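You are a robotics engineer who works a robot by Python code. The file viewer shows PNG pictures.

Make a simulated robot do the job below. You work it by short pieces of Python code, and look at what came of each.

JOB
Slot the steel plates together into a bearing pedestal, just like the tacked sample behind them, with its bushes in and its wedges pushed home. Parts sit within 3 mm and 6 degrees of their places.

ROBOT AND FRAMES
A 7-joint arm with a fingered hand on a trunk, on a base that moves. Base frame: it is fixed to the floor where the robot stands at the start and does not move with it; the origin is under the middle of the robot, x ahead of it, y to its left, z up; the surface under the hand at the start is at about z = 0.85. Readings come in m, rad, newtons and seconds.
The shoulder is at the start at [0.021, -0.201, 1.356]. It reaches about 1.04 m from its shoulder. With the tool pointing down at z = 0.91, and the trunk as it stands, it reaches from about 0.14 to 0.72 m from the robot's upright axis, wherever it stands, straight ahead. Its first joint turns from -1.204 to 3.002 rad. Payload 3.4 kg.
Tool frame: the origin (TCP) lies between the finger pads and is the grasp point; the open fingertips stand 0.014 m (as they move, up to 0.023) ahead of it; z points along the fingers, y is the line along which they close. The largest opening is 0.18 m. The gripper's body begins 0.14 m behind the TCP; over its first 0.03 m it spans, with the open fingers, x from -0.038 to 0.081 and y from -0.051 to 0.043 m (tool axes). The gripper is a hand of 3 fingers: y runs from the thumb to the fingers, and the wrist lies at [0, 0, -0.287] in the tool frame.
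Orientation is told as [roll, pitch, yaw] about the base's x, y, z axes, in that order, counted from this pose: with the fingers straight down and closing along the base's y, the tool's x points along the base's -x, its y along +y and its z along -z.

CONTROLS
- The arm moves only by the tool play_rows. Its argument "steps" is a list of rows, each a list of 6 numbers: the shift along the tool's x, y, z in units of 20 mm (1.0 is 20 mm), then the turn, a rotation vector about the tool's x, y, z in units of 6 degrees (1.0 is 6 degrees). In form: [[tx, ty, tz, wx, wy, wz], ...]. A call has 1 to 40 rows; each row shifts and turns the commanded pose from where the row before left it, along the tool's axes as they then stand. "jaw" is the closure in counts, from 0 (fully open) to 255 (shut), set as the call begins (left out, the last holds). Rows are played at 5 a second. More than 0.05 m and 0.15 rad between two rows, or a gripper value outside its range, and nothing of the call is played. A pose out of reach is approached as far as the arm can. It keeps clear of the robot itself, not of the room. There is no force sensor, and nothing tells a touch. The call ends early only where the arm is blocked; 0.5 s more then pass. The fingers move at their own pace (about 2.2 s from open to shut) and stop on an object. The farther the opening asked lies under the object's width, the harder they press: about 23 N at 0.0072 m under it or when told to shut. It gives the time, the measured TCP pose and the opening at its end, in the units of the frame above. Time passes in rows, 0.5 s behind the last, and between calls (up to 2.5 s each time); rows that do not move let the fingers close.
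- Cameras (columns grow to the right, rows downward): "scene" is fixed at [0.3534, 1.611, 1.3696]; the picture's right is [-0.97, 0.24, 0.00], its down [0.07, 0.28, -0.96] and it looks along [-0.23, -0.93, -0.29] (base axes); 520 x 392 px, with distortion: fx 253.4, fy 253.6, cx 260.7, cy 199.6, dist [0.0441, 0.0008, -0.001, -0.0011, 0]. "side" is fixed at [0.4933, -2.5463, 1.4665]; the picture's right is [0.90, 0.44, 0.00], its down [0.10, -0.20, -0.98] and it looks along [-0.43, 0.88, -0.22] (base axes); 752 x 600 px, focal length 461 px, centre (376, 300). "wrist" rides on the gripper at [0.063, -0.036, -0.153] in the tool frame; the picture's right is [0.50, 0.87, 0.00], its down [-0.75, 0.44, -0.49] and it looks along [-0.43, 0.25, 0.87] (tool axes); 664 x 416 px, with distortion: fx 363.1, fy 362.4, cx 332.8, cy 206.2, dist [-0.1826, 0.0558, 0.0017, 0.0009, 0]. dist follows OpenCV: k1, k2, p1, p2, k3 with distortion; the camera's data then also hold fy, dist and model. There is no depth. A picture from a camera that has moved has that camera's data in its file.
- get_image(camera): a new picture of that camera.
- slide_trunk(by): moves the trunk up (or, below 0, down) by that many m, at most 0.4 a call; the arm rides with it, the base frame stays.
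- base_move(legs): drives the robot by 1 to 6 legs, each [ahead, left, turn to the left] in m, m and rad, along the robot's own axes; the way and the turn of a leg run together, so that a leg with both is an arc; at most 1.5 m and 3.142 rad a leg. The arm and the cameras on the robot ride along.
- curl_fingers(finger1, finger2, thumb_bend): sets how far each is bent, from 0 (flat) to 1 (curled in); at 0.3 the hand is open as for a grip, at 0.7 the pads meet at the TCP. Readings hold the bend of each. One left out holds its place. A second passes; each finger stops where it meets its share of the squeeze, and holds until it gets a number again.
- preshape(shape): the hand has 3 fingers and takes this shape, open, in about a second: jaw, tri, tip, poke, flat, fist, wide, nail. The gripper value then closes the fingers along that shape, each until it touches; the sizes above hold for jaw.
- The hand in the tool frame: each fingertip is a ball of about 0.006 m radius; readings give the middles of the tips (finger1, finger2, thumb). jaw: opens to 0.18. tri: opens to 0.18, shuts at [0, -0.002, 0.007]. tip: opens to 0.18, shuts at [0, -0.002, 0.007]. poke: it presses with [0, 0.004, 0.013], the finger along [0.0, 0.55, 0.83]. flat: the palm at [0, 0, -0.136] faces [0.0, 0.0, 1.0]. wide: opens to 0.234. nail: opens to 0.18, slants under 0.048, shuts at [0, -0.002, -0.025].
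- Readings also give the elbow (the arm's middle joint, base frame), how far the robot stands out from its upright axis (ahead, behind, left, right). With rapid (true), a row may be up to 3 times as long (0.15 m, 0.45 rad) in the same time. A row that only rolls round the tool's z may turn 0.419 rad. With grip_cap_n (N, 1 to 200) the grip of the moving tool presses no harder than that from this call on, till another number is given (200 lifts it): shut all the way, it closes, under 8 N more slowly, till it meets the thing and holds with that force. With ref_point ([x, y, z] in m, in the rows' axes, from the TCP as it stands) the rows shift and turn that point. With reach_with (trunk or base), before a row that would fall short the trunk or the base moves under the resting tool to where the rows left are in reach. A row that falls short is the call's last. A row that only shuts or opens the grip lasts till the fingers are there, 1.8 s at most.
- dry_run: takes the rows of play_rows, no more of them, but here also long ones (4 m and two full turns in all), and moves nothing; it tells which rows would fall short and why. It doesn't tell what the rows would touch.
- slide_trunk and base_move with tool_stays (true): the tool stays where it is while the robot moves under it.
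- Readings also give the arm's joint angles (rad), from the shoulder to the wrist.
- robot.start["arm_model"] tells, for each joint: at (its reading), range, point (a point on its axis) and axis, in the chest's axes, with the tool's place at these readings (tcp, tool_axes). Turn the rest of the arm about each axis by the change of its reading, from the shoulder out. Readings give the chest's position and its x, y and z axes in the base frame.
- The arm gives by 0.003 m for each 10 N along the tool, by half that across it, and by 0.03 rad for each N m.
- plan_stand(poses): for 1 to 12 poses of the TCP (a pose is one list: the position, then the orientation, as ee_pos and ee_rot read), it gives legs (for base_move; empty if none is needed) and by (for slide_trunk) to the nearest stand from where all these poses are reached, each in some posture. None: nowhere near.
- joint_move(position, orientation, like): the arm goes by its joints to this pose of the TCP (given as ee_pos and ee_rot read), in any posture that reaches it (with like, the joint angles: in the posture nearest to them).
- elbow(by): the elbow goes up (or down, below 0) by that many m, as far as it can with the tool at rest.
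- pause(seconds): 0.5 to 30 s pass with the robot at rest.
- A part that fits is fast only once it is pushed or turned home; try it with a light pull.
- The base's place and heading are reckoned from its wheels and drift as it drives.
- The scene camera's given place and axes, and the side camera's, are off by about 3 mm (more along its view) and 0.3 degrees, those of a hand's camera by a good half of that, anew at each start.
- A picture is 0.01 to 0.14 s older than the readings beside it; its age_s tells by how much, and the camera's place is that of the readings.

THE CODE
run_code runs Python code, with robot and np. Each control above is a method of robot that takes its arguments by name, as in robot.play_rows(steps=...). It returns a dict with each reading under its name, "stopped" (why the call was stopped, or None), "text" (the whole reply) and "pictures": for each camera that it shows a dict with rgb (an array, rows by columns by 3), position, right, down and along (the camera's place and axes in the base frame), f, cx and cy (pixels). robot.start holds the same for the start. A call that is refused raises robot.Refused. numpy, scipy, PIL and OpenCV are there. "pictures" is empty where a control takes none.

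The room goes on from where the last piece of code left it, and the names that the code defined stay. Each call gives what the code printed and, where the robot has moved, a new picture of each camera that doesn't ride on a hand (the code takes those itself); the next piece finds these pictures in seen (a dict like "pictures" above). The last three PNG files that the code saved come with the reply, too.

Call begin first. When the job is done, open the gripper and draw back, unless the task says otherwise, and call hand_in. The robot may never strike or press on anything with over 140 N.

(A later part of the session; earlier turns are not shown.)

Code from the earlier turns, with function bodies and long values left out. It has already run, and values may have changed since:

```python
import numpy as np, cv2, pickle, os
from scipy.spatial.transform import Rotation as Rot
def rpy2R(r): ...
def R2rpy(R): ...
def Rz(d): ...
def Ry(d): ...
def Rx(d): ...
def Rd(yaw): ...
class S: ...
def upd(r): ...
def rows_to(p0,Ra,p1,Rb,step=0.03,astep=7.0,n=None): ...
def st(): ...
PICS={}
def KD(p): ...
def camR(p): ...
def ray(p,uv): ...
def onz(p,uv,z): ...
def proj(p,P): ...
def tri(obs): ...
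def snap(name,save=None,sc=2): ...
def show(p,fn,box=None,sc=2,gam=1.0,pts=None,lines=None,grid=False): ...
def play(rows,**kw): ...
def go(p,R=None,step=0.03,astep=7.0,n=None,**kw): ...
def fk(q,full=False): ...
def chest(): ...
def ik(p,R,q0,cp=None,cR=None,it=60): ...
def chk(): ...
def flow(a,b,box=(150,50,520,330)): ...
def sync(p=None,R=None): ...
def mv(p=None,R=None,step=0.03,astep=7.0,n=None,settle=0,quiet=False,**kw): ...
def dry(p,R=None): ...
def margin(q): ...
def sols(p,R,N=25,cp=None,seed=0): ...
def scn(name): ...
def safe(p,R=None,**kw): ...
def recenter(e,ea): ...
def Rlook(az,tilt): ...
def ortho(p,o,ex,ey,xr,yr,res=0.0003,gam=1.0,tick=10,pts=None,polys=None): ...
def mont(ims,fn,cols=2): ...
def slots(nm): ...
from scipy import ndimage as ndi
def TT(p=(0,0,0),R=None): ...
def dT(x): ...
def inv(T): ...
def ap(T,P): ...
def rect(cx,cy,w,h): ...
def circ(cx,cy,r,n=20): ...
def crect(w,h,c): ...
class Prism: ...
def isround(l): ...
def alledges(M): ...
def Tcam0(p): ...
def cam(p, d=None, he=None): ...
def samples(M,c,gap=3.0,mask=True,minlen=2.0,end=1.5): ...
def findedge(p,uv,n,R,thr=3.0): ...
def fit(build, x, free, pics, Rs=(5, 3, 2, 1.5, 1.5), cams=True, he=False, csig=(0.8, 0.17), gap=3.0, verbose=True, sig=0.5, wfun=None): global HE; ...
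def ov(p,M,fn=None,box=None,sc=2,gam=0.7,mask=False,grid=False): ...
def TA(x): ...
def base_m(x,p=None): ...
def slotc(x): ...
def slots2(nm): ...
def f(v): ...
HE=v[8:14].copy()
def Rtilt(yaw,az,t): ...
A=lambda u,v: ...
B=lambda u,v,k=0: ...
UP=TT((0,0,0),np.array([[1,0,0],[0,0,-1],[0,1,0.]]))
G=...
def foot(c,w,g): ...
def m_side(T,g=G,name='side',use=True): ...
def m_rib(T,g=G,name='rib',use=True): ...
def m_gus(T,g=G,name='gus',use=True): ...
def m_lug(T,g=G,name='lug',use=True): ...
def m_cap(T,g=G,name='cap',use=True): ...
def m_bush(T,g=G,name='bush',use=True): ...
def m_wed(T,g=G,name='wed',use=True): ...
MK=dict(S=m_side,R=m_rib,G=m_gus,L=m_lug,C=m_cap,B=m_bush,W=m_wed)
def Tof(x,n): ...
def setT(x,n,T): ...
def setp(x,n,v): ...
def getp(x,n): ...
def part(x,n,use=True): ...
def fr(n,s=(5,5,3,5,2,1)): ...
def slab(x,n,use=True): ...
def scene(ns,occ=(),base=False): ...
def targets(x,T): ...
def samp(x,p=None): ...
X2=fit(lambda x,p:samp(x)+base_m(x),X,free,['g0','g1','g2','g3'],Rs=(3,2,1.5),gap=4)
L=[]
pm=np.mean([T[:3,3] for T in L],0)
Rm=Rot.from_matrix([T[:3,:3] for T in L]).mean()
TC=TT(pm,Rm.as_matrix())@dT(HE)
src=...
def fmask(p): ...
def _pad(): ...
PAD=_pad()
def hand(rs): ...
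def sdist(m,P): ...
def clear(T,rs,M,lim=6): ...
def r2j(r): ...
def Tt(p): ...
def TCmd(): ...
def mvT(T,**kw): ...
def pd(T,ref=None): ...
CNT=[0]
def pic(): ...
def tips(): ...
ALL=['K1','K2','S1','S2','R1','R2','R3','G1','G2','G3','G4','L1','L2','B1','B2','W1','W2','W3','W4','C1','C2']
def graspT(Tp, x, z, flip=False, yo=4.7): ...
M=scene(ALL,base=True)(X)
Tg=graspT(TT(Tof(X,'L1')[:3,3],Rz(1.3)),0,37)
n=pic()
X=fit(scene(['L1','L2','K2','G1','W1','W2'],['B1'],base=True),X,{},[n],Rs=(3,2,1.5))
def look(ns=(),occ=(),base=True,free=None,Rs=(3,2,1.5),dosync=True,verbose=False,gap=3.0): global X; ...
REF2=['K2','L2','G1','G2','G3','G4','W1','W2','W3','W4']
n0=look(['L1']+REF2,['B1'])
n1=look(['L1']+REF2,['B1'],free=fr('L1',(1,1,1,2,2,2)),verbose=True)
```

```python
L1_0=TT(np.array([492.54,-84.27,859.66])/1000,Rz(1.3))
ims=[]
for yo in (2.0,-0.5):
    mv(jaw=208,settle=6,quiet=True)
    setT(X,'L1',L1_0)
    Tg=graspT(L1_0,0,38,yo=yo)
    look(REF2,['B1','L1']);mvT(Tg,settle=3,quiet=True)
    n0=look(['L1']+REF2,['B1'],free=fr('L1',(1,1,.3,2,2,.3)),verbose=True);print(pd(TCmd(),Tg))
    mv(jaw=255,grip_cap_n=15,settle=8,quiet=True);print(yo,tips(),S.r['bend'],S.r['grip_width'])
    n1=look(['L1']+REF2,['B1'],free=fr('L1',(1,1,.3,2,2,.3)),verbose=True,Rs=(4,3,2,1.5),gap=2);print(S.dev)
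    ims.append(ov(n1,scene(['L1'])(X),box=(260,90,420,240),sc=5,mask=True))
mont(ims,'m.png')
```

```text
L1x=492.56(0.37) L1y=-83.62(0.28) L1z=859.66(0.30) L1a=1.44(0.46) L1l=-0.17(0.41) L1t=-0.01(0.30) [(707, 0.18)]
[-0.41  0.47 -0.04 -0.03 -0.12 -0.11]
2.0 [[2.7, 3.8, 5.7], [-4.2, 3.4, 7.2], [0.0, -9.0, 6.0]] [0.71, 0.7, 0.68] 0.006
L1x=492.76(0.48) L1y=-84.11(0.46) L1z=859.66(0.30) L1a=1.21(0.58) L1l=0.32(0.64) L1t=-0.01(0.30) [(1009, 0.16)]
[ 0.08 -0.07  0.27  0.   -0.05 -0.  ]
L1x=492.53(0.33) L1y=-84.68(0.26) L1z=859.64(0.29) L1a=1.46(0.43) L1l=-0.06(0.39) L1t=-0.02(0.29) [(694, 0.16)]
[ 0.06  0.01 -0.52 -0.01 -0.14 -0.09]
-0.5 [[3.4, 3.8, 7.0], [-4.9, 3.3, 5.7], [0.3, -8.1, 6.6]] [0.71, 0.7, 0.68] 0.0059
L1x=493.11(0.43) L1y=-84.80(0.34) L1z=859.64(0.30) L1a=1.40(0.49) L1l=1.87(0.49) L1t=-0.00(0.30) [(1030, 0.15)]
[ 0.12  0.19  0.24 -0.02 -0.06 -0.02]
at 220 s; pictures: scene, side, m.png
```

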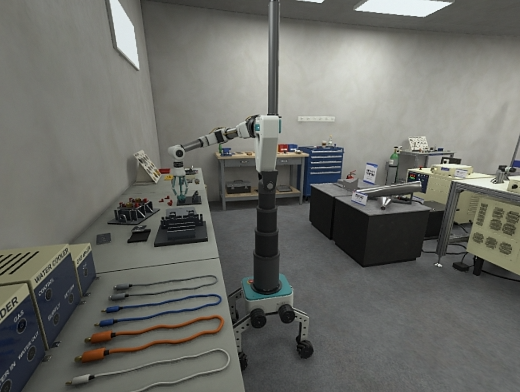

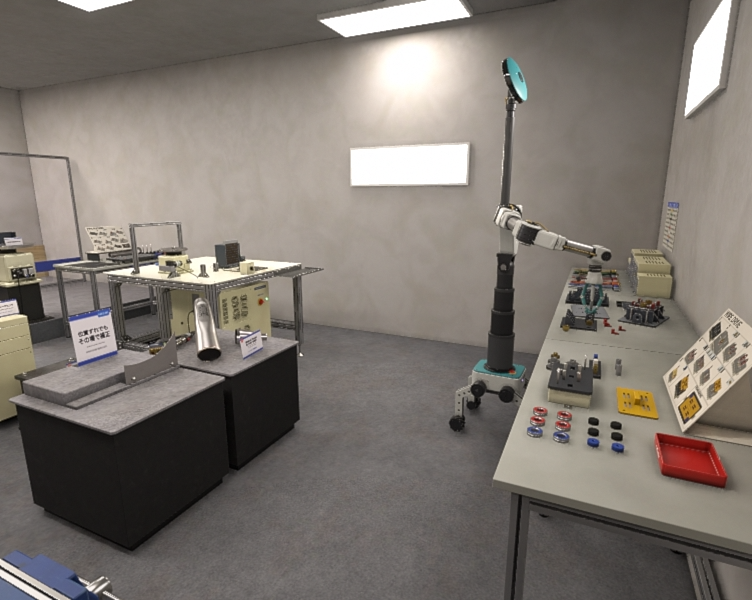

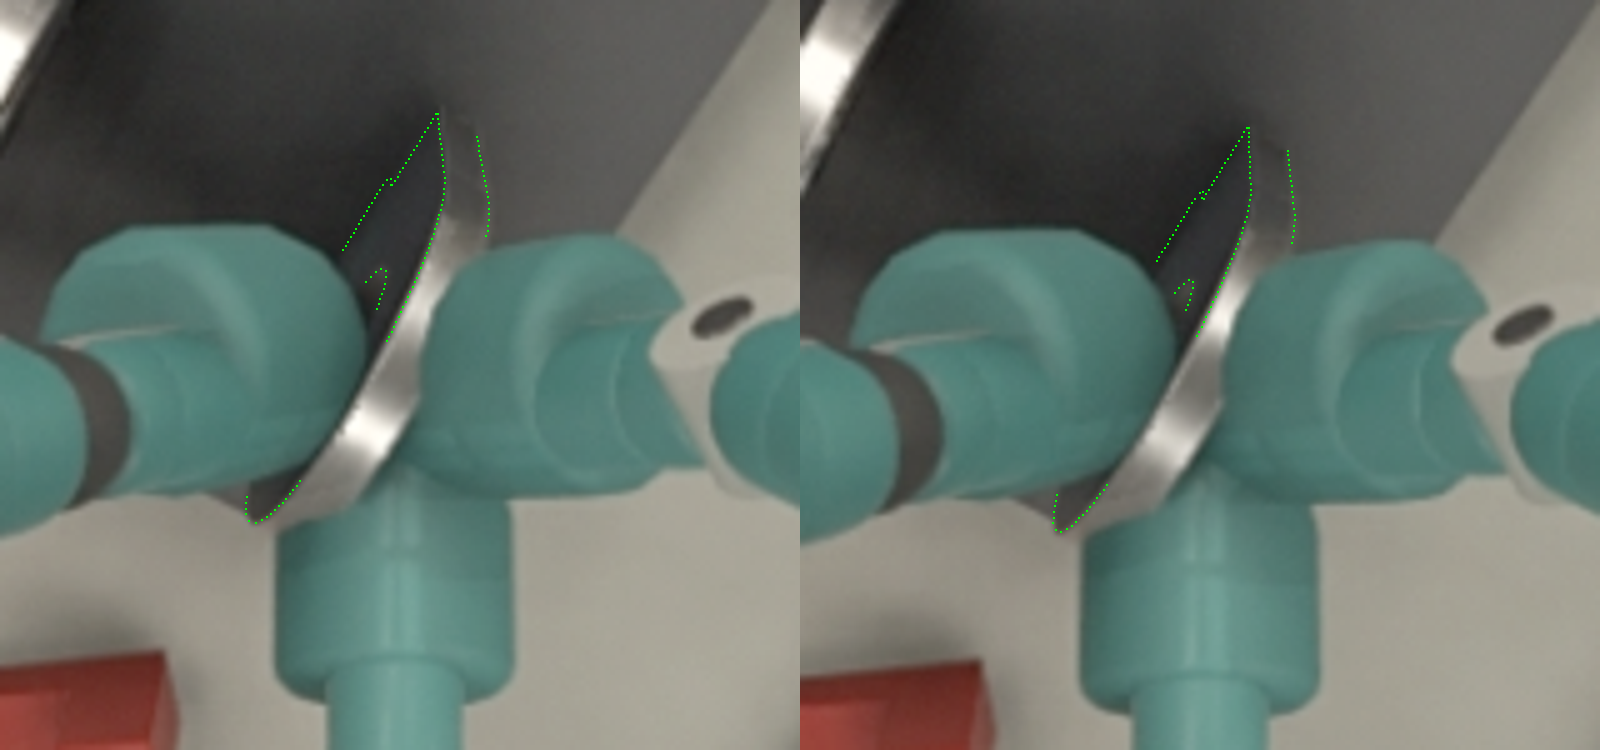

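```python
def graspT(Tp,x,z,flip=False,yo=1.8):
    R=Rd(180 if flip else 0)
    return Tp@TT(np.array([x,0,z])/1000,R)@TT(np.array([0,yo,-6.5])/1000)
def servo(T,ns,occ=(),tol=0.5,it=3,**kw):
    for i in range(it):
        mvT(T,settle=3,quiet=True,**kw);look(ns,occ);e=pd(TCmd(),T)
        if np.abs(e[:3]).max()<tol:break
    print('servo',i,e)
def held(n,ns=(),occ=(),sg=(.7,.7,.4,1.5,1.5,1.5),Rs=(3,2,1.5),base=True,verbose=False):
    """picture; camera from the references, then the held part (prior: rides with the hand)"""
    global X
    nm=pic();p=PICS[nm];setT(X,n,Tt(nm)@S.H)
    X=fit(scene(ns,tuple(occ)+(n,),base),X,{},[nm],Rs=(3,2,1.5),verbose=False);S.st0=S.stats
    T=Tt(nm);S.dev=pd(T,TCmd());sync(T[:3,3],T[:3,:3])
    T0=T@S.H;x=dict(X);setp(x,'D',[0,0,0])
    bs=scene((),tuple(ns)+tuple(occ),False);O=bs(X)+([Prism([crect(170,260,8)]+[l*1000 for l in base_m(X)[0].loops[1:]],-8,0,TA(X),'b',False)] if base else [])
    c=TT(T0[:3,:3].T@(T[:3,3]+T[:3,2]*0.0065-T0[:3,3]))
    f=lambda x:T0@c@Tof(x,'D')@inv(c)
    x=fit(lambda x,p:MK[n[0]](f(x),X,n)+O,x,fr('D',sg),[nm],Rs=Rs,cams=False,gap=1.5,verbose=verbose)
    S.dH=getp(x,'D').round(2);Tp=f(x);setT(X,n,Tp);S.Hnew=inv(T)@Tp
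    return Tp
mv(jaw=208,settle=6,quiet=True);setT(X,'L1',L1_0)
Tg=graspT(L1_0,0,38)
look(REF2,['B1','L1']);servo(Tg,['L1']+REF2,['B1'])
mv(jaw=255,grip_cap_n=15,settle=8,quiet=True);print(tips())
look(REF2,['B1','L1']);S.H=inv(TCmd())@L1_0
Tp=held('L1',REF2,['B1'],verbose=True);S.H=S.Hnew;print(pd(S.H))
mv(S.cp+[0,0,0.012],step=0.003,settle=2,quiet=True)
Tp=held('L1',REF2,['B1'],verbose=True);S.H=S.Hnew;print(pd(Tp,L1_0))
mv(S.cp+[0,0,0.02],step=0.01,quiet=True)
TG=targets(X,TA(X))
Tl=TT((0,0,0.03))@TG['L1']@inv(S.H);mvT(Tl,step=0.02,settle=3)
Tp=held('L1',['K2'],verbose=True);print(pd(Tp,TG['L1']),S.st0)
ov(S.pic,scene(['L1'],base=True)(X),'a.png',box=(200,40,480,260),sc=4.5,mask=True)
```

```text
servo 2 [ 0.09  1.09  0.27 -0.16 -0.01 -0.1 ]
[[3.2, 3.2, 5.3], [-4.5, 3.5, 6.6], [-0.4, -10.0, 5.9]]
Dx=0.37(0.46) Dy=-0.08(0.14) Dz=0.03(0.39) Da=0.27(0.48) Dl=0.26(0.55) Dt=-0.30(1.12) [(39, 0.15)]
[ -0.61  -2.72  43.99   0.25 179.71  -0.1 ]
Dx=0.18(0.41) Dy=0.02(0.13) Dz=0.02(0.39) Da=-0.08(0.43) Dl=0.04(0.29) Dt=0.07(1.02) [(52, 0.14)]
[ 0.49 -0.93 12.47  0.28 -0.25  0.17]
mv [0.4958 0.0196 0.9312] err mm [2.  1.5 1.3] deg [0.06 0.31 0.06] w 0.0074
Dx=-0.19(0.39) Dy=-0.04(0.13) Dz=0.01(0.39) Da=-0.23(0.45) Dl=-0.74(0.23) Dt=0.80(0.95) [(60, 0.14)]
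[-0.42  0.45 30.48 -0.74  1.   -0.12] [(532, 0.16)]
at 233 s; pictures: scene, side, a.png
```

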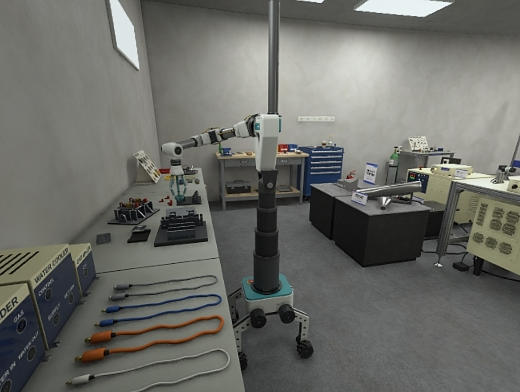

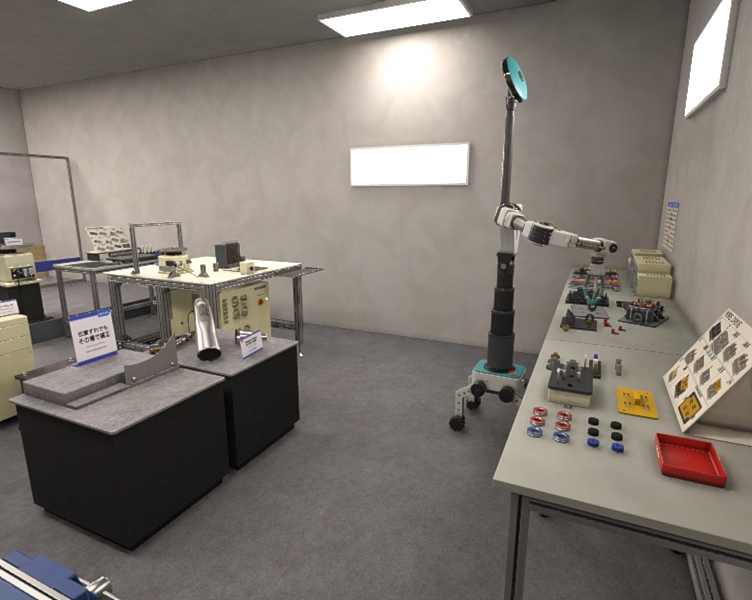

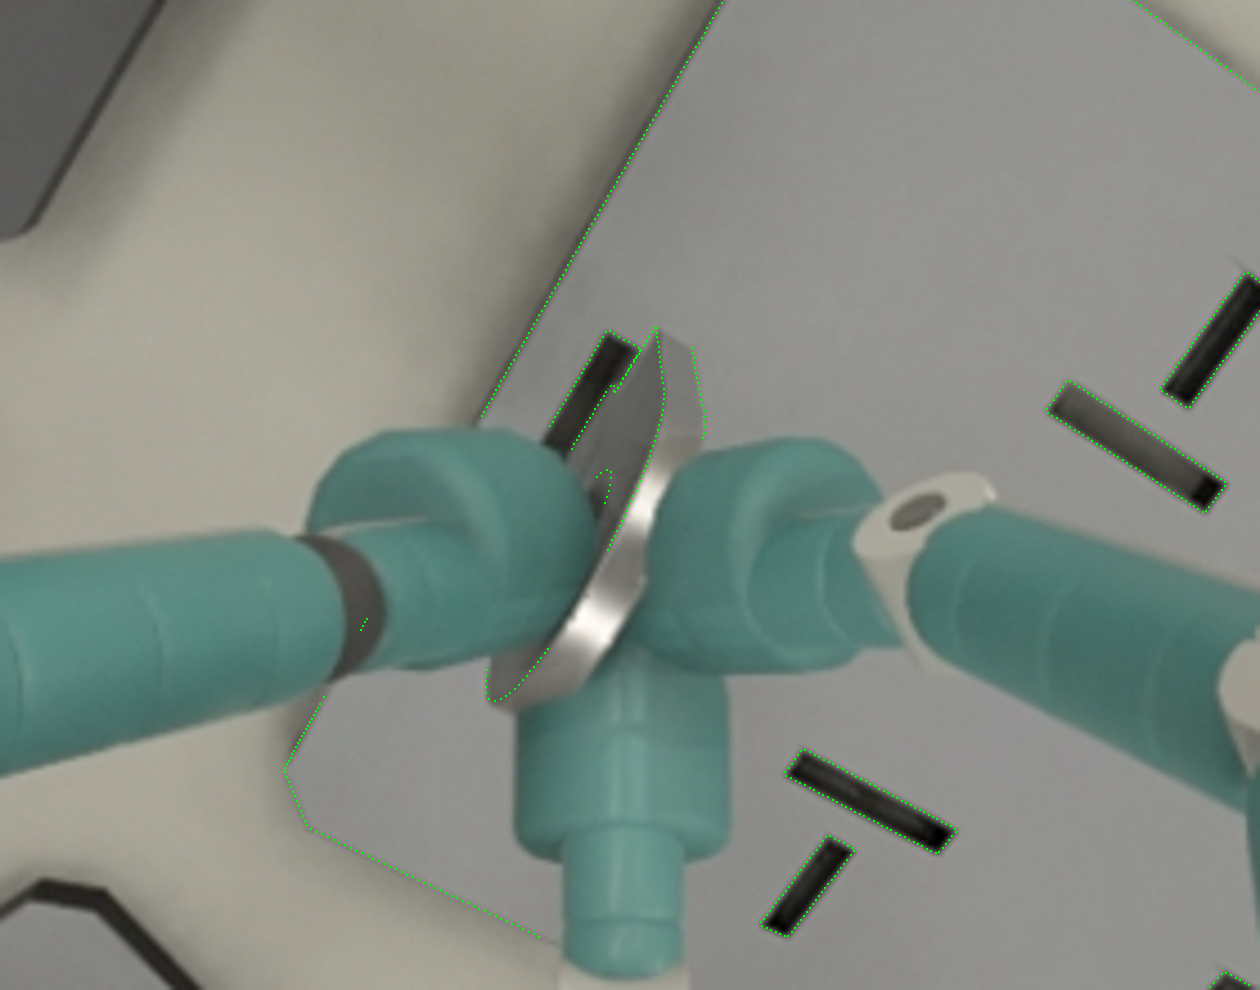

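```python
def camonly():
    global X
    nm=pic();p=PICS[nm];setT(X,'L1',Tt(nm)@S.H)
    fit(scene(['K2'],('L1',),True),X,{},[nm],Rs=(3,2,1.5),verbose=False,csig=(2,0.4));return Tt(nm)
T0=camonly();cum=np.zeros(3)
for d in [(0,0,0),(0,0,0),(0,.3,0),(0,.3,0),(0,.3,0),(0,0,0),(0,-.3,0),(0,-.3,0),(0,-.3,0),(.3,0,0),(.3,0,0),(-.6,0,0),(0,0,-1),(0,0,-1),(0,1,0),(0,-1,0),(0,0,2)]:
    mv(S.cp+np.array(d)/1000,settle=3,quiet=True);cum+=d
    T=camonly();print(d,cum,((T[:3,3]-T0[:3,3])*1000).round(2),pd(T,T0)[3:],S.r['clock'])
```

```text
(0, 0, 0) [0. 0. 0.] [ 0.13  0.28 -0.55] [-0.01  0.03  0.03] 234.3
(0, 0, 0) [0. 0. 0.] [ 0.2   0.33 -0.51] [-0.01  0.04  0.02] 235.2
(0, 0.3, 0) [0.  0.3 0. ] [ 0.15  0.3  -0.51] [-0.02  0.01  0.02] 236.1
(0, 0.3, 0) [0.  0.6 0. ] [ 0.15  0.28 -0.53] [-0.02  0.02  0.03] 237.0
(0, 0.3, 0) [0.  0.9 0. ] [-0.73  0.53 -0.84] [ 0.01 -0.08  0.06] 237.9
(0, 0, 0) [0.  0.9 0. ] [-0.67  0.49 -0.78] [ 0.01 -0.08  0.06] 238.8
(0, -0.3, 0) [0.  0.6 0. ] [-0.68  0.51 -0.75] [ 0.01 -0.09  0.06] 239.7
(0, -0.3, 0) [0.  0.3 0. ] [-0.68  0.52 -0.77] [ 0.01 -0.08  0.06] 240.6
(0, -0.3, 0) [ 0. -0.  0.] [ 0.51 -0.58 -0.95] [-0.02 -0.02  0.04] 241.5
(0.3, 0, 0) [ 0.3 -0.   0. ] [ 0.67 -0.55 -0.91] [-0.01 -0.02  0.04] 242.4
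(0.3, 0, 0) [ 0.6 -0.   0. ] [ 0.68 -0.52 -0.95] [-0.01 -0.    0.03] 243.3
(-0.6, 0, 0) [ 0. -0.  0.] [-0.04 -0.2  -0.48] [-0.02 -0.05  0.03] 244.2
(0, 0, -1) [ 0. -0. -1.] [ 0.62 -0.07 -2.54] [-0.   -0.01  0.04] 245.1
(0, 0, -1) [ 0. -0. -2.] [-0.31 -0.7  -3.13] [-0.01 -0.03  0.04] 246.0
(0, 1, 0) [ 0.  1. -2.] [ 0.76  0.51 -3.02] [-0.03  0.33 -0.01] 246.9
(0, -1, 0) [ 0. -0. -2.] [ 0.34 -0.11 -3.39] [-0.03  0.36 -0.01] 248.0
(0, 0, 2) [ 0. -0.  0.] [ 0.54 -0.   -1.25] [-0.01  0.26  0.01] 248.8
at 249 s; pictures: scene, side
```

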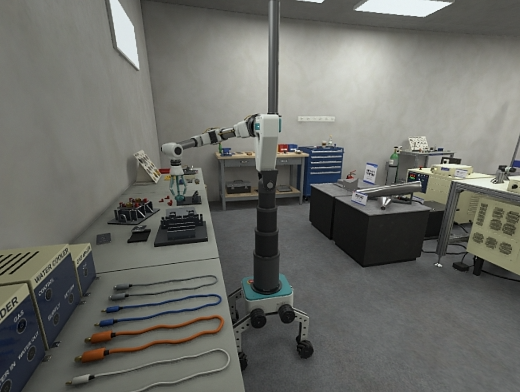

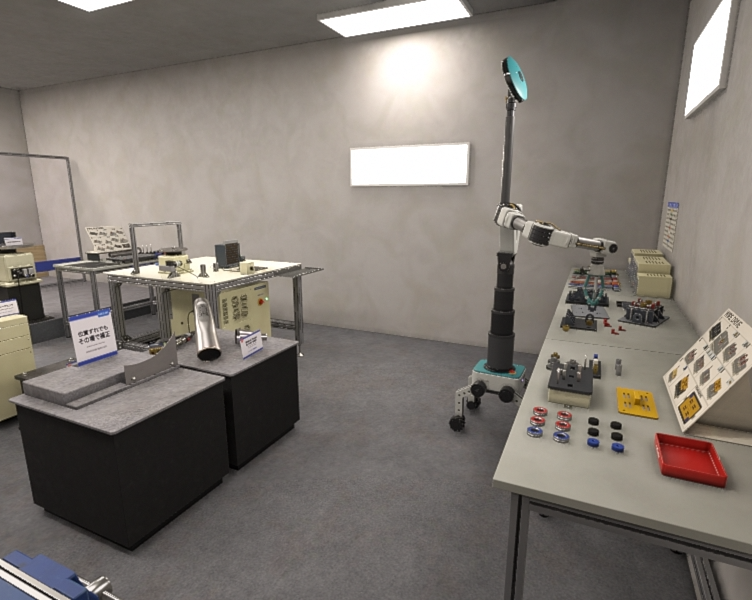

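```python
T0=camonly();cum=0
for d in [-1,-1,-2,-4,-0.5,0.5,4,4]:
    try:
        r=upd(robot.slide_trunk(by=d/1000))
    except Exception as e:
        print('refused',d,e);continue
    cum+=d
    T=camonly();print(d,cum,((T[:3,3]-T0[:3,3])*1000).round(2),pd(T,T0)[3:],S.r['clock'],r['stopped'],r['chest position'],r['joint angles'])
mv(settle=3,quiet=True);T=camonly();print(((T[:3,3]-T0[:3,3])*1000).round(2))
```

```text
-1 -1 [-0.88 -0.31 -0.82] [-0.09 -0.24  0.06] 249.7 None [0.0022, 0.2777, 1.3563] [1.037, 0.939, -1.176, 1.655, -1.881, 1.555, 2.087]
-1 -2 [-0.28 -0.08 -1.56] [-0.17 -0.25  0.03] 250.4 None [0.0022, 0.2777, 1.3565] [0.913, 0.904, -0.998, 1.658, -1.957, 1.634, 2.058]
-2 -4 [-0.23  0.07 -3.2 ] [-0.04 -0.24  0.09] 251.1 None [0.0016, 0.2768, 1.3525] [0.871, 0.888, -0.929, 1.663, -1.986, 1.672, 2.046]
-4 -8 [-0.55 -0.09 -7.76] [ 0.   -0.29  0.05] 251.9 None [0.0038, 0.2772, 1.3485] [0.836, 0.873, -0.878, 1.665, -2.012, 1.696, 2.033]
-0.5 -8.5 [-0.6   0.13 -7.62] [ 0.05 -0.28  0.08] 252.3 None [0.0038, 0.2773, 1.3486] [0.836, 0.873, -0.878, 1.665, -2.014, 1.696, 2.033]
0.5 -8.0 [-0.6   0.18 -7.31] [ 0.   -0.28  0.09] 253.1 None [0.0032, 0.277, 1.3498] [0.82, 0.867, -0.855, 1.667, -2.023, 1.705, 2.028]
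4 -4.0 [-1.07 -0.04 -3.55] [ 0.02 -0.21  0.04] 254.0 None [0.0034, 0.2766, 1.3522] [0.824, 0.869, -0.859, 1.669, -2.021, 1.707, 2.03]
4 0.0 [-0.35  0.24  0.57] [-0.03 -0.28  0.03] 254.6 None [0.0013, 0.2782, 1.3565] [0.817, 0.864, -0.846, 1.667, -2.026, 1.714, 2.026]
[ 1.44  0.09 -0.57]
at 256 s; pictures: scene, side
```

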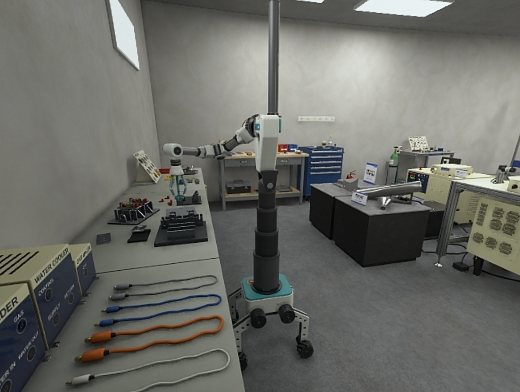

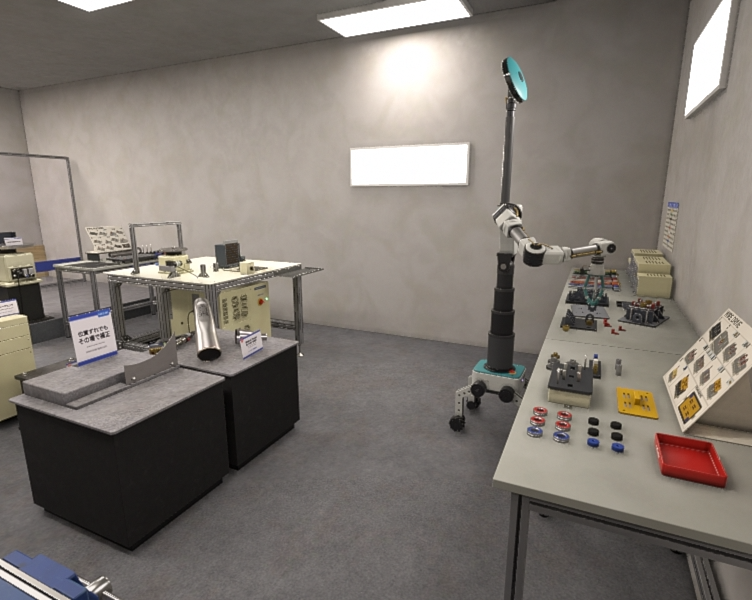

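```python
def _edges(s):
    n=len(s.A);E0=[];E1=[]
    for f in s.faces:
        z=np.full((n,1),(s.z0,s.z1)[f]);E0.append(np.c_[s.A,z]);E1.append(np.c_[s.B,z])
    if s.vert is not False:
        V=np.concatenate([l for l in s.loops if not isround(l)]or[np.zeros((0,2))]) if s.vert is True else s.A[s.vert]
        E0.append(np.c_[V,np.full(len(V),s.z0)]);E1.append(np.c_[V,np.full(len(V),s.z1)])
    return ap(s.T,np.concatenate(E0)),ap(s.T,np.concatenate(E1))
Prism.edges=_edges
def m_lug(T,g=G,name='lug',use=True):
    w=g['lw'];o=[(-w,0)]+foot(0,20,g)+[(w,0)]+[(w*np.cos(a),g['lh']+w*np.sin(a)) for a in np.linspace(0,np.pi,13)]
    return [Prism([o,circ(0,g['lh'],g['lr'])],-g['t']/2,g['t']/2,T@UP,name,use,vert=list(range(8)))]
MK['L']=m_lug
def err(Tp,Tg,pt=(0,0,-6)):
    D=inv(Tg)@Tp;q=np.array(pt)/1000
    return np.r_[(ap(D,q)-q)*1000,np.degrees(Rot.from_matrix(D[:3,:3]).as_rotvec())].round(2)
def align(n,Tg,dz,ns=(),occ=(),tol=(0.4,0.2,1.0,0.8,1.0,0.6),it=10,pt=(0,0,-6),upd_=0.5,off=(0,0),**kw):
    Tw=Tg@TT((off[0]/1000,off[1]/1000,dz/1000))
    for i in range(it):
        mvT(Tw@inv(S.H),step=0.005,settle=3,quiet=True)
        Tp=held(n,ns,occ,**kw);e=err(Tp,Tw,pt)
        D=inv(S.H)@S.Hnew;S.H=S.H@TT(D[:3,3]*upd_,Rot.from_rotvec(Rot.from_matrix(D[:3,:3]).as_rotvec()*upd_).as_matrix())
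        print(' al',i,e,'dH',S.dH)
        if (np.abs(e)<tol).all(): return True
    return False
def trunk(d):
    r=upd(robot.slide_trunk(by=d/1000));S.cp=S.cp+[0,0,d/1000]
    if r['stopped']:print('trunk',r['stopped'])
Tp=held('L1',['K2'],verbose=True);S.H=S.Hnew
ok=align('L1',TG['L1'],10,['K2']);print(ok)
ov(S.pic,scene(['L1'],base=True)(X),'a.png',box=(280,80,380,210),sc=8,mask=True)
```

```text
Dx=-0.19(0.38) Dy=0.01(0.13) Dz=0.02(0.38) Da=-0.31(0.43) Dl=-0.86(0.22) Dt=0.40(0.75) [(65, 0.19)]
 al 0 [-0.65 -0.85  0.43  0.26 -0.15  0.25] dH [0.19 0.04 0.03 0.01 0.52 0.22]
 al 1 [ 1.58  0.86 -1.11  0.19 -0.21 -0.1 ] dH [ 0.11  0.    0.01 -0.09 -0.01  0.17]
 al 2 [-1.86  0.13  1.14 -0.11  0.71  0.15] dH [ 0.15  0.02  0.02 -0.05  0.09  0.22]
 al 3 [-0.95  0.5  -0.68  0.23  0.19 -0.48] dH [ 0.11 -0.01  0.01 -0.12  0.04  0.18]
 al 4 [-0.34 -0.13  1.23 -0.3  -0.19  0.08] dH [0.07 0.01 0.01 0.   0.07 0.16]
 al 5 [ 0.18  0.12 -0.25 -0.04  0.38  0.12] dH [0.07 0.01 0.   0.02 0.04 0.13]
True
at 262 s; pictures: scene, side, a.png
```

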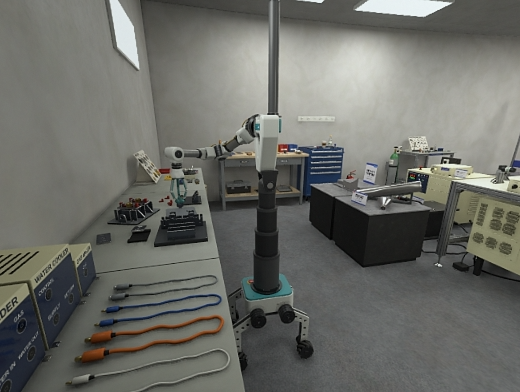

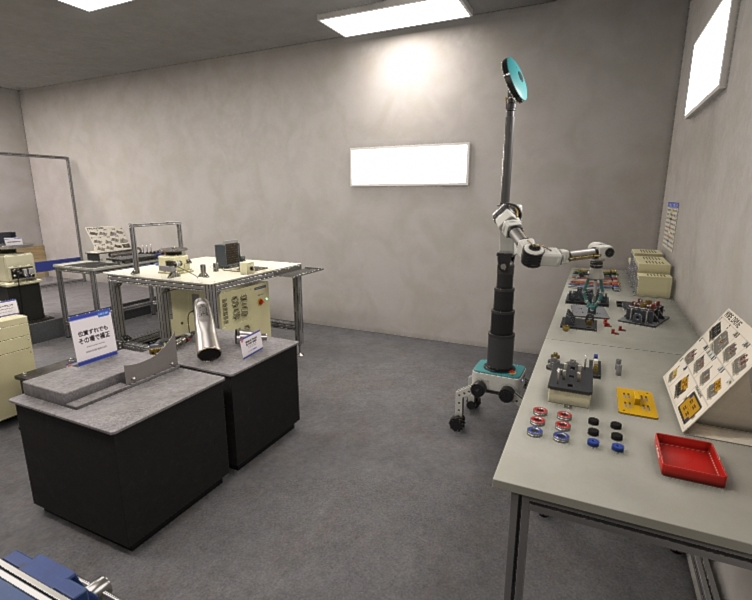

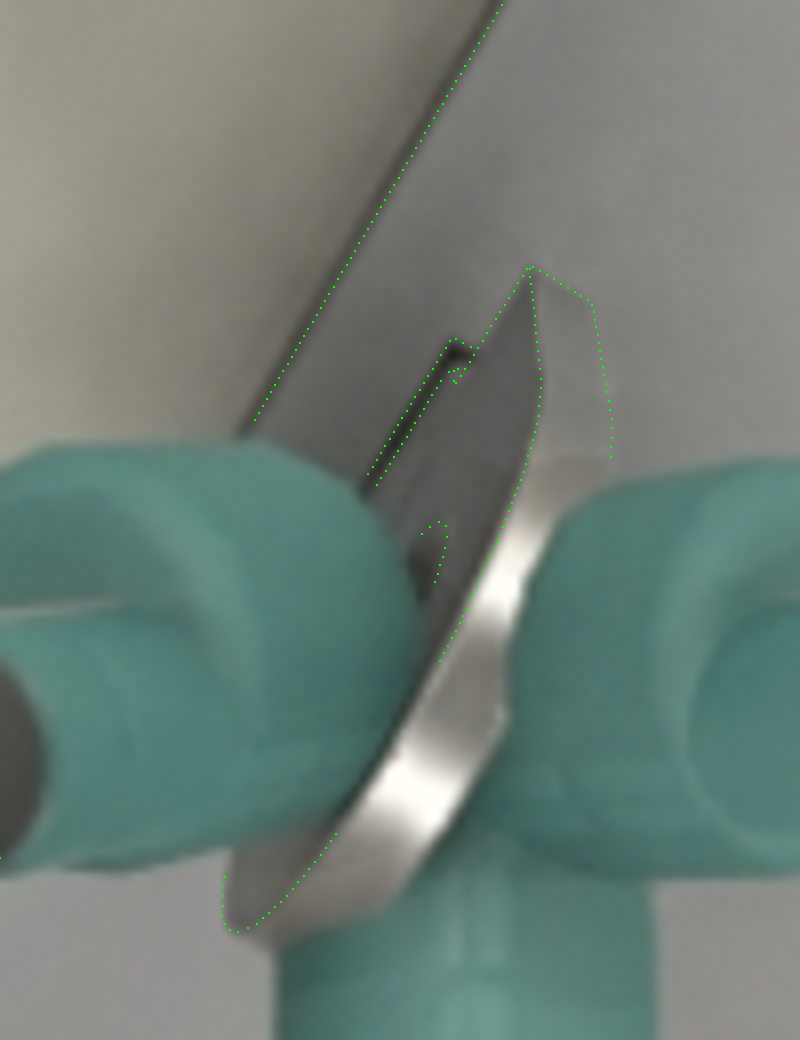

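```python
ims=[]
for d in (-3,-2.5,-2):
    trunk(d);Tp=held('L1',['K2'],sg=(.7,.7,1.0,1.5,1.5,1.5));print(d,err(Tp,TG['L1']),'dH',S.dH,'dev',S.dev,tips())
    ims.append(ov(S.pic,scene(['L1'],base=True)(X),None,box=(290,90,370,210),sc=6,mask=True))
    if abs(S.dH[2])>0.7 or abs(S.dev[2])>1.5:break
mont(ims,'m.png',cols=3)
```

```text
-3 [ 1.5  -0.33  5.86  0.24  0.56 -0.  ] dH [-0.01  0.01  0.06  0.13  0.12  0.08] dev [-1.51 -0.71  0.94 -0.18  0.17  0.24] [[3.2, 3.2, 5.3], [-4.5, 3.5, 6.6], [-0.4, -10.0, 5.9]]
-2.5 [ 0.84 -0.15  4.25  0.39  0.52  0.22] dH [-0.06  0.03  0.07  0.1   0.41  0.06] dev [ 0.64  0.08 -0.89  0.14 -0.02 -0.25] [[3.2, 3.2, 5.3], [-4.5, 3.5, 6.6], [-0.4, -10.0, 5.9]]
-2 [0.85 0.02 2.12 0.18 0.73 0.26] dH [-0.12  0.02  0.09  0.13  0.22  0.24] dev [-0.23  0.34  0.16  0.01  0.03 -0.01] [[3.2, 3.2, 5.3], [-4.5, 3.5, 6.6], [-0.4, -10.0, 5.9]]
at 264 s; pictures: scene, side, m.png
```

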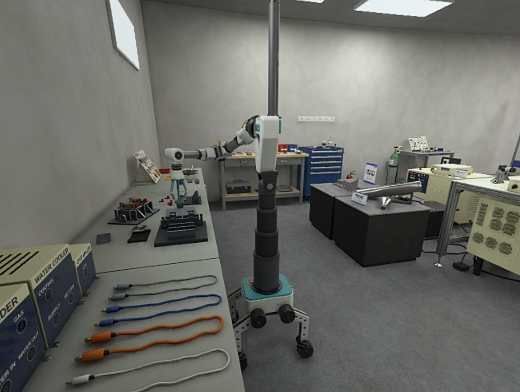

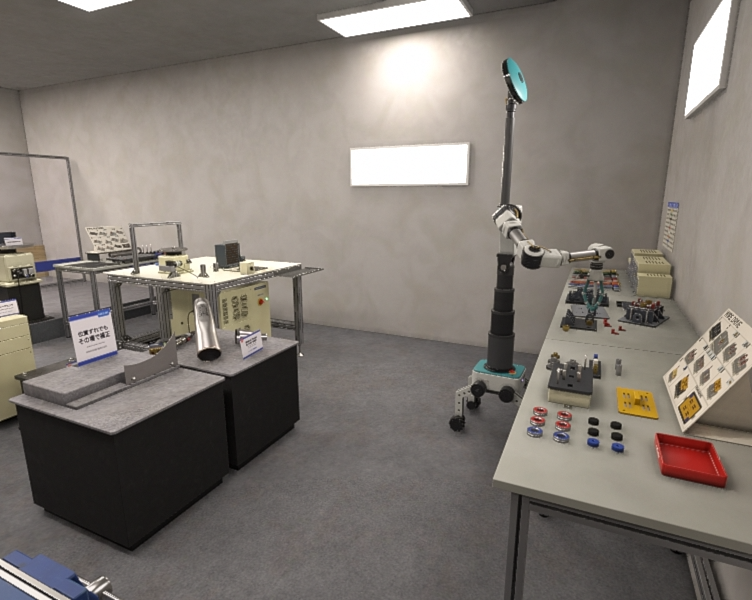

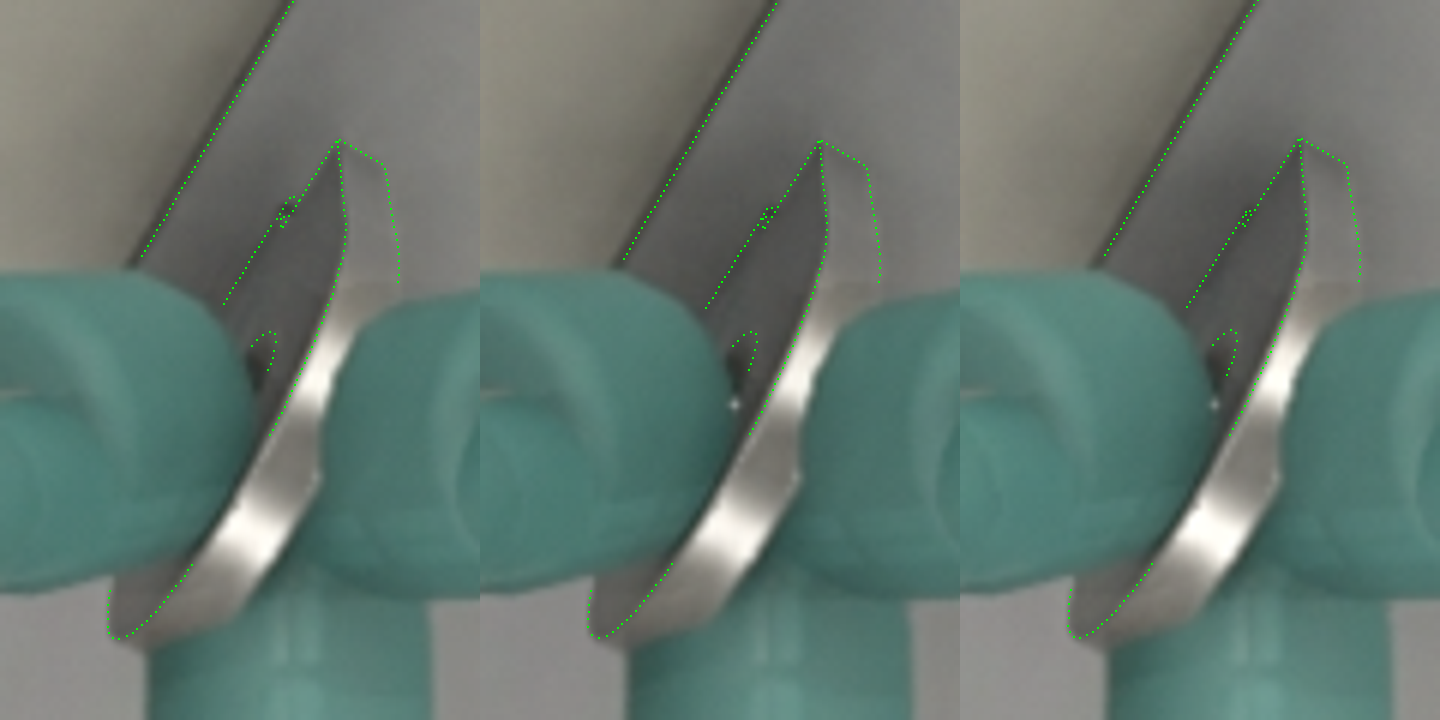

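```python
for d in (-2,-1.5):
    trunk(d);Tp=held('L1',['K2'],sg=(.7,.7,1.0,1.5,1.5,1.5));print(d,err(Tp,TG['L1']),'dH',S.dH,'dev',S.dev,tips())
mv(jaw=205,settle=6,quiet=True)
setT(X,'L1',TG['L1'])
look(['K2','L1'],free=fr('L1',(.7,.7,.7,1,1,1)));print(err(Tof(X,'L1'),TG['L1'],(0,0,0)));n0=S.pic
mv(S.cp+[0,0,0.03],step=0.01,settle=2,quiet=True)
look(['K2','L1'],free=fr('L1',(.7,.7,.7,1,1,1)));n1=S.pic
mv(S.cp+[0,0,0.03],Rd(60),step=0.01,settle=2,quiet=True)
look(['K2','L1'],free=fr('L1',(.7,.7,.7,1,1,1)));n2=S.pic
X=fit(scene(['K2','L1'],base=True),X,fr('L1',(2,2,2,2,2,2)),[n0,n1,n2],Rs=(2,1.5));print(err(Tof(X,'L1'),TG['L1'],(0,0,0)))
print(S.r['trunk travel left (down, up)'],S.r['joint angles'])
mont([ov(n,scene(['L1'],base=True)(X),None,box=(270,60,400,220),sc=5,mask=True) for n in (n0,n2)],'m.png')
```

```text
-2 [ 0.68 -0.52 -1.1   0.41  0.55 -0.09] dH [-0.1  -0.01  0.03  0.02  0.26  0.1 ] dev [ 0.32 -0.71  1.14 -0.18 -0.04  0.24] [[3.2, 3.2, 5.3], [-4.5, 3.5, 6.6], [-0.4, -10.0, 5.9]]
-1.5 [ 0.27 -0.13 -0.81  0.18  0.68  0.15] dH [-0.03  0.04  0.17  0.01  0.19  0.12] dev [ 0.36  0.54 -1.64  0.16  0.12 -0.25] [[3.2, 3.2, 5.3], [-4.5, 3.5, 6.6], [-0.8, -9.2, 6.2]]
[ 0.32 -0.18 -0.01 -0.01  0.    0.36]
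L1x=497.09(0.28) L1y=16.70(0.18) L1z=857.28(0.64) L1a=7.50(0.25) L1l=-0.14(0.21) L1t=-0.24(0.75) [(636, 0.16), (549, 0.15), (440, 0.16)]
[ 0.33 -0.28  0.05 -0.14 -0.24  0.26]
[-0.452, 0.09] [0.915, 0.909, -0.906, 1.7, -1.944, 1.726, 1.14]
at 271 s; pictures: scene, side, m.png
```

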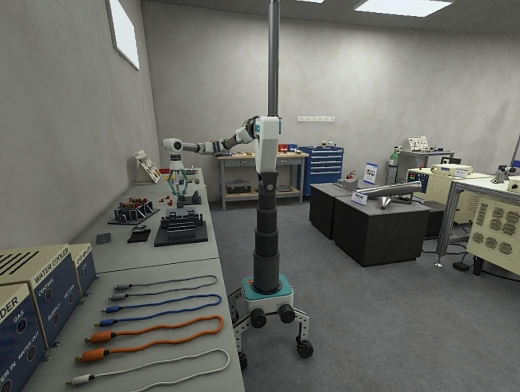

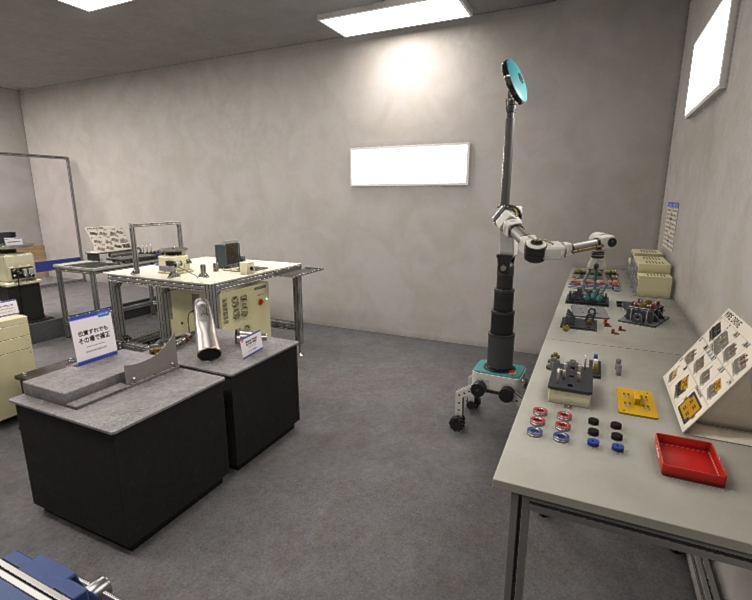

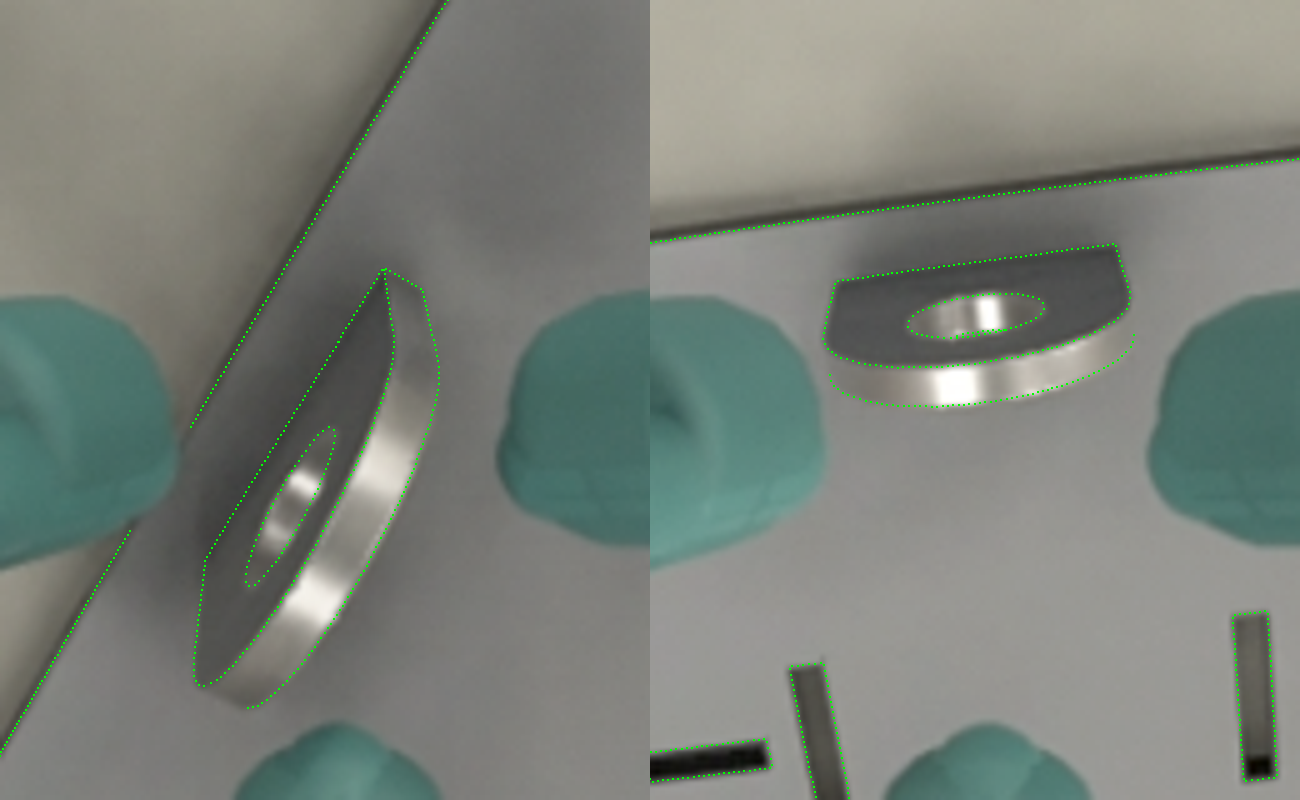

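```python
src='''
PLACED=['L1']
INRACK=['L2','G1','G2','G3','G4','W1','W2','W3','W4','S1','S2','R1','R2','R3']
def blend(Ta,Tb,k):
    D=inv(Ta)@Tb;return Ta@TT(D[:3,3]*k,Rot.from_rotvec(Rot.from_matrix(D[:3,:3]).as_rotvec()*k).as_matrix())
def near(ns,r=0.25):
    return [n for n in ns if np.linalg.norm(getp(X,n)[:2]/1000-S.cp[:2])<r]
def travel(T,zs,step=0.03,**kw):
    """up to zs, across, down to T"""
    if S.cp[2]<zs-0.002: mv([S.cp[0],S.cp[1],zs],step=0.015,quiet=True,**kw)
    p=T[:3,3].copy();p[2]=max(zs,p[2])
    y0=np.degrees(R2rpy(S.cR)[2]);y1=np.degrees(R2rpy(T[:3,:3])[2]);w=lambda y:(y+60)%360-60
    if abs(w(y1)-w(y0))>150:
        ym=(w(y0)+w(y1))/2;pm=(S.cp+p)/2;pm[2]=p[2]
        assert safe(pm,Rd(ym),step=step,quiet=True)
    assert safe(p,T[:3,:3],step=step,quiet=True,**kw)
    if p[2]>T[2,3]+1e-4: assert safe(T[:3,3],T[:3,:3],step=0.015,quiet=True,settle=2)
def servo(T,ns,occ=(),tol=0.5,it=4,base=True,**kw):
    for i in range(it):
        mvT(T if i==0 else blend(TCmd(),T,0.7),settle=3,quiet=True,**kw);look(ns,occ,base=base);e=pd(TCmd(),T)
        if (np.abs(e[:3])<np.ones(3)*tol).all():break
    print('servo',i,e)
def pick(n,x,z,flip=False,refs=(),occ=(),cap=15,jo=208,zs=0.97,lift=14,hover=25):
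    global X
    refs=[r for r in refs if r!=n]
    up=lambda:TT(Tof(X,n)[:3,3],Rz(X[n+'a']))
    travel(TT((0,0,hover/1000))@graspT(up(),x,z,flip),zs,jaw=jo)
    look(refs+[n],occ,free=fr(n,(1,1,.3,1,1,.2)),verbose=True)
    T0=Tof(X,n);Tg=graspT(up(),x,z,flip)
    servo(Tg,refs+[n],occ,tol=(1.0,0.6,1.0),step=0.005)
    mv(jaw=255,grip_cap_n=cap,settle=8,quiet=True);print('tips',tips())
    look(refs,tuple(occ)+(n,));S.H=inv(TCmd())@T0
    held(n,refs,occ);S.H=S.Hnew;print('grip dH',S.dH)
    mv(S.cp+[0,0,lift/1000],step=0.003,settle=2,quiet=True)
    Tp=held(n,refs,occ);S.H=S.Hnew;print('lift dH',S.dH,pd(Tp,T0),S.stats)
    if n in INRACK:INRACK.remove(n)
def align(n,Tg,dz,ns=(),occ=(),tol=(0.5,0.22,1.0,0.8,1.0,0.6),it=14,pt=(0,0,-6),upd_=0.5,off=(0,0),show_=False,**kw):
    Tw=Tg@TT((off[0]/1000,off[1]/1000,dz/1000))
    for i in range(it):
        T=Tw@inv(S.H);big=np.linalg.norm(T[:3,3]-S.cp)>0.003
        mvT(T if big else blend(TCmd(),T,0.6),step=0.005,settle=3,quiet=True)
        Tp=held(n,ns,occ,**kw);e=err(Tp,Tw,pt);S.H=blend(S.H,S.Hnew,upd_)
        if show_:print(' al',i,e,'dH',S.dH)
        if (np.abs(e)<tol).all(): print(' aligned',i,e,'dH',S.dH);return True
    print(' not aligned',e);return False
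def down(n,Tg,d,ns=(),occ=(),pt=(0,0,-6),usetrunk=False,lat=0.0,step=0.0015):
    if usetrunk: trunk(-d)
    else:
        Tp=TCmd()@S.H;e=err(Tp,Tg,pt);sh=Tg[:3,:3]@np.array([-e[0]*lat,-e[1]*lat,-d])/1000
        mv(S.cp+sh,step=step,settle=2,quiet=True)
    Tp=held(n,ns,occ,sg=(.7,.7,1.0,1.5,1.5,1.5));e=err(Tp,Tg,pt);print(' down',d,e,'dH',S.dH,'dev',S.dev[:3]);return e
def release(n,Tg,jo=208,up=35,refs=()):
    global X
    mv(jaw=jo,settle=6,quiet=True);setT(X,n,Tg)
    look(list(refs)+[n],free=fr(n,(.7,.7,.7,1,1,1)));n0=S.pic
    mv(S.cp+[0,0,up/1000],step=0.008,settle=2,quiet=True)
    look(list(refs)+[n],free=fr(n,(.7,.7,.7,1,1,1)));n1=S.pic
    X=fit(scene(list(refs)+[n],base=True),X,fr(n,(1.5,1.5,1.5,2,2,2)),[n0,n1],Rs=(2,1.5),verbose=False)
    print('placed',n,err(Tof(X,n),Tg,(0,0,0)),S.stats)
    if n not in PLACED:PLACED.append(n)
def save():
    pickle.dump((X,HE,TC,PLACED,INRACK),open('state.pk','wb'))
'''
open('h8.py','w').write(src); exec(src)
pick('L2',0,38,refs=['K2','G1','G2','G3','G4','W1','W2','W3','W4'],occ=['B1'])
travel(TT((0,0,0.02))@TG['L2']@inv(S.H),0.985)
held('L2',PLACED);S.H=S.Hnew;print(S.dH)
ok=align('L2',TG['L2'],7.7,PLACED,show_=True)
if ok: e=down('L2',TG['L2'],4.5,PLACED)
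ov(S.pic,scene(['L2'],base=True)(X),'a.png',box=(280,80,380,210),sc=6,mask=True)
```

```text
L2x=493.21(0.36) L2y=-129.27(0.27) L2z=859.61(0.30) L2a=1.34(0.44) L2l=-0.16(0.40) L2t=-0.05(0.20) [(613, 0.15)]
servo 1 [-0.06 -0.24  0.42 -0.04 -0.12  0.25]
tips [[5.1, 4.4, 6.2], [-3.5, 3.1, 6.4], [-0.4, -9.7, 6.0]]
grip dH [-0.17 -0.51 -0.07 -0.04  0.31 -0.12]
lift dH [ 0.   -0.06 -0.   -0.21 -0.27  0.19] [ 0.34 -0.36 13.64  0.02  0.   -0.27] [(59, 0.12)]
[-0.05  0.15  0.02  0.15 -0.75  0.02]
 al 0 [-1.02 -0.33 -1.22 -0.05  0.36  0.21] dH [-0.04  0.04  0.02  0.16  0.16 -0.02]
 al 1 [-0.12 -0.14  0.64  0.39 -0.22  0.12] dH [-0.01  0.03  0.03  0.1   0.08  0.  ]
 aligned 1 [-0.12 -0.14  0.64  0.39 -0.22  0.12] dH [-0.01  0.03  0.03  0.1   0.08  0.  ]
 down 4.5 [ 0.32  0.46  4.64  0.46 -0.24  0.15] dH [-0.08 -0.03  0.15  0.06  0.02  0.05] dev [-0.5   0.6  -0.65]
at 291 s; pictures: scene, side, a.png
```

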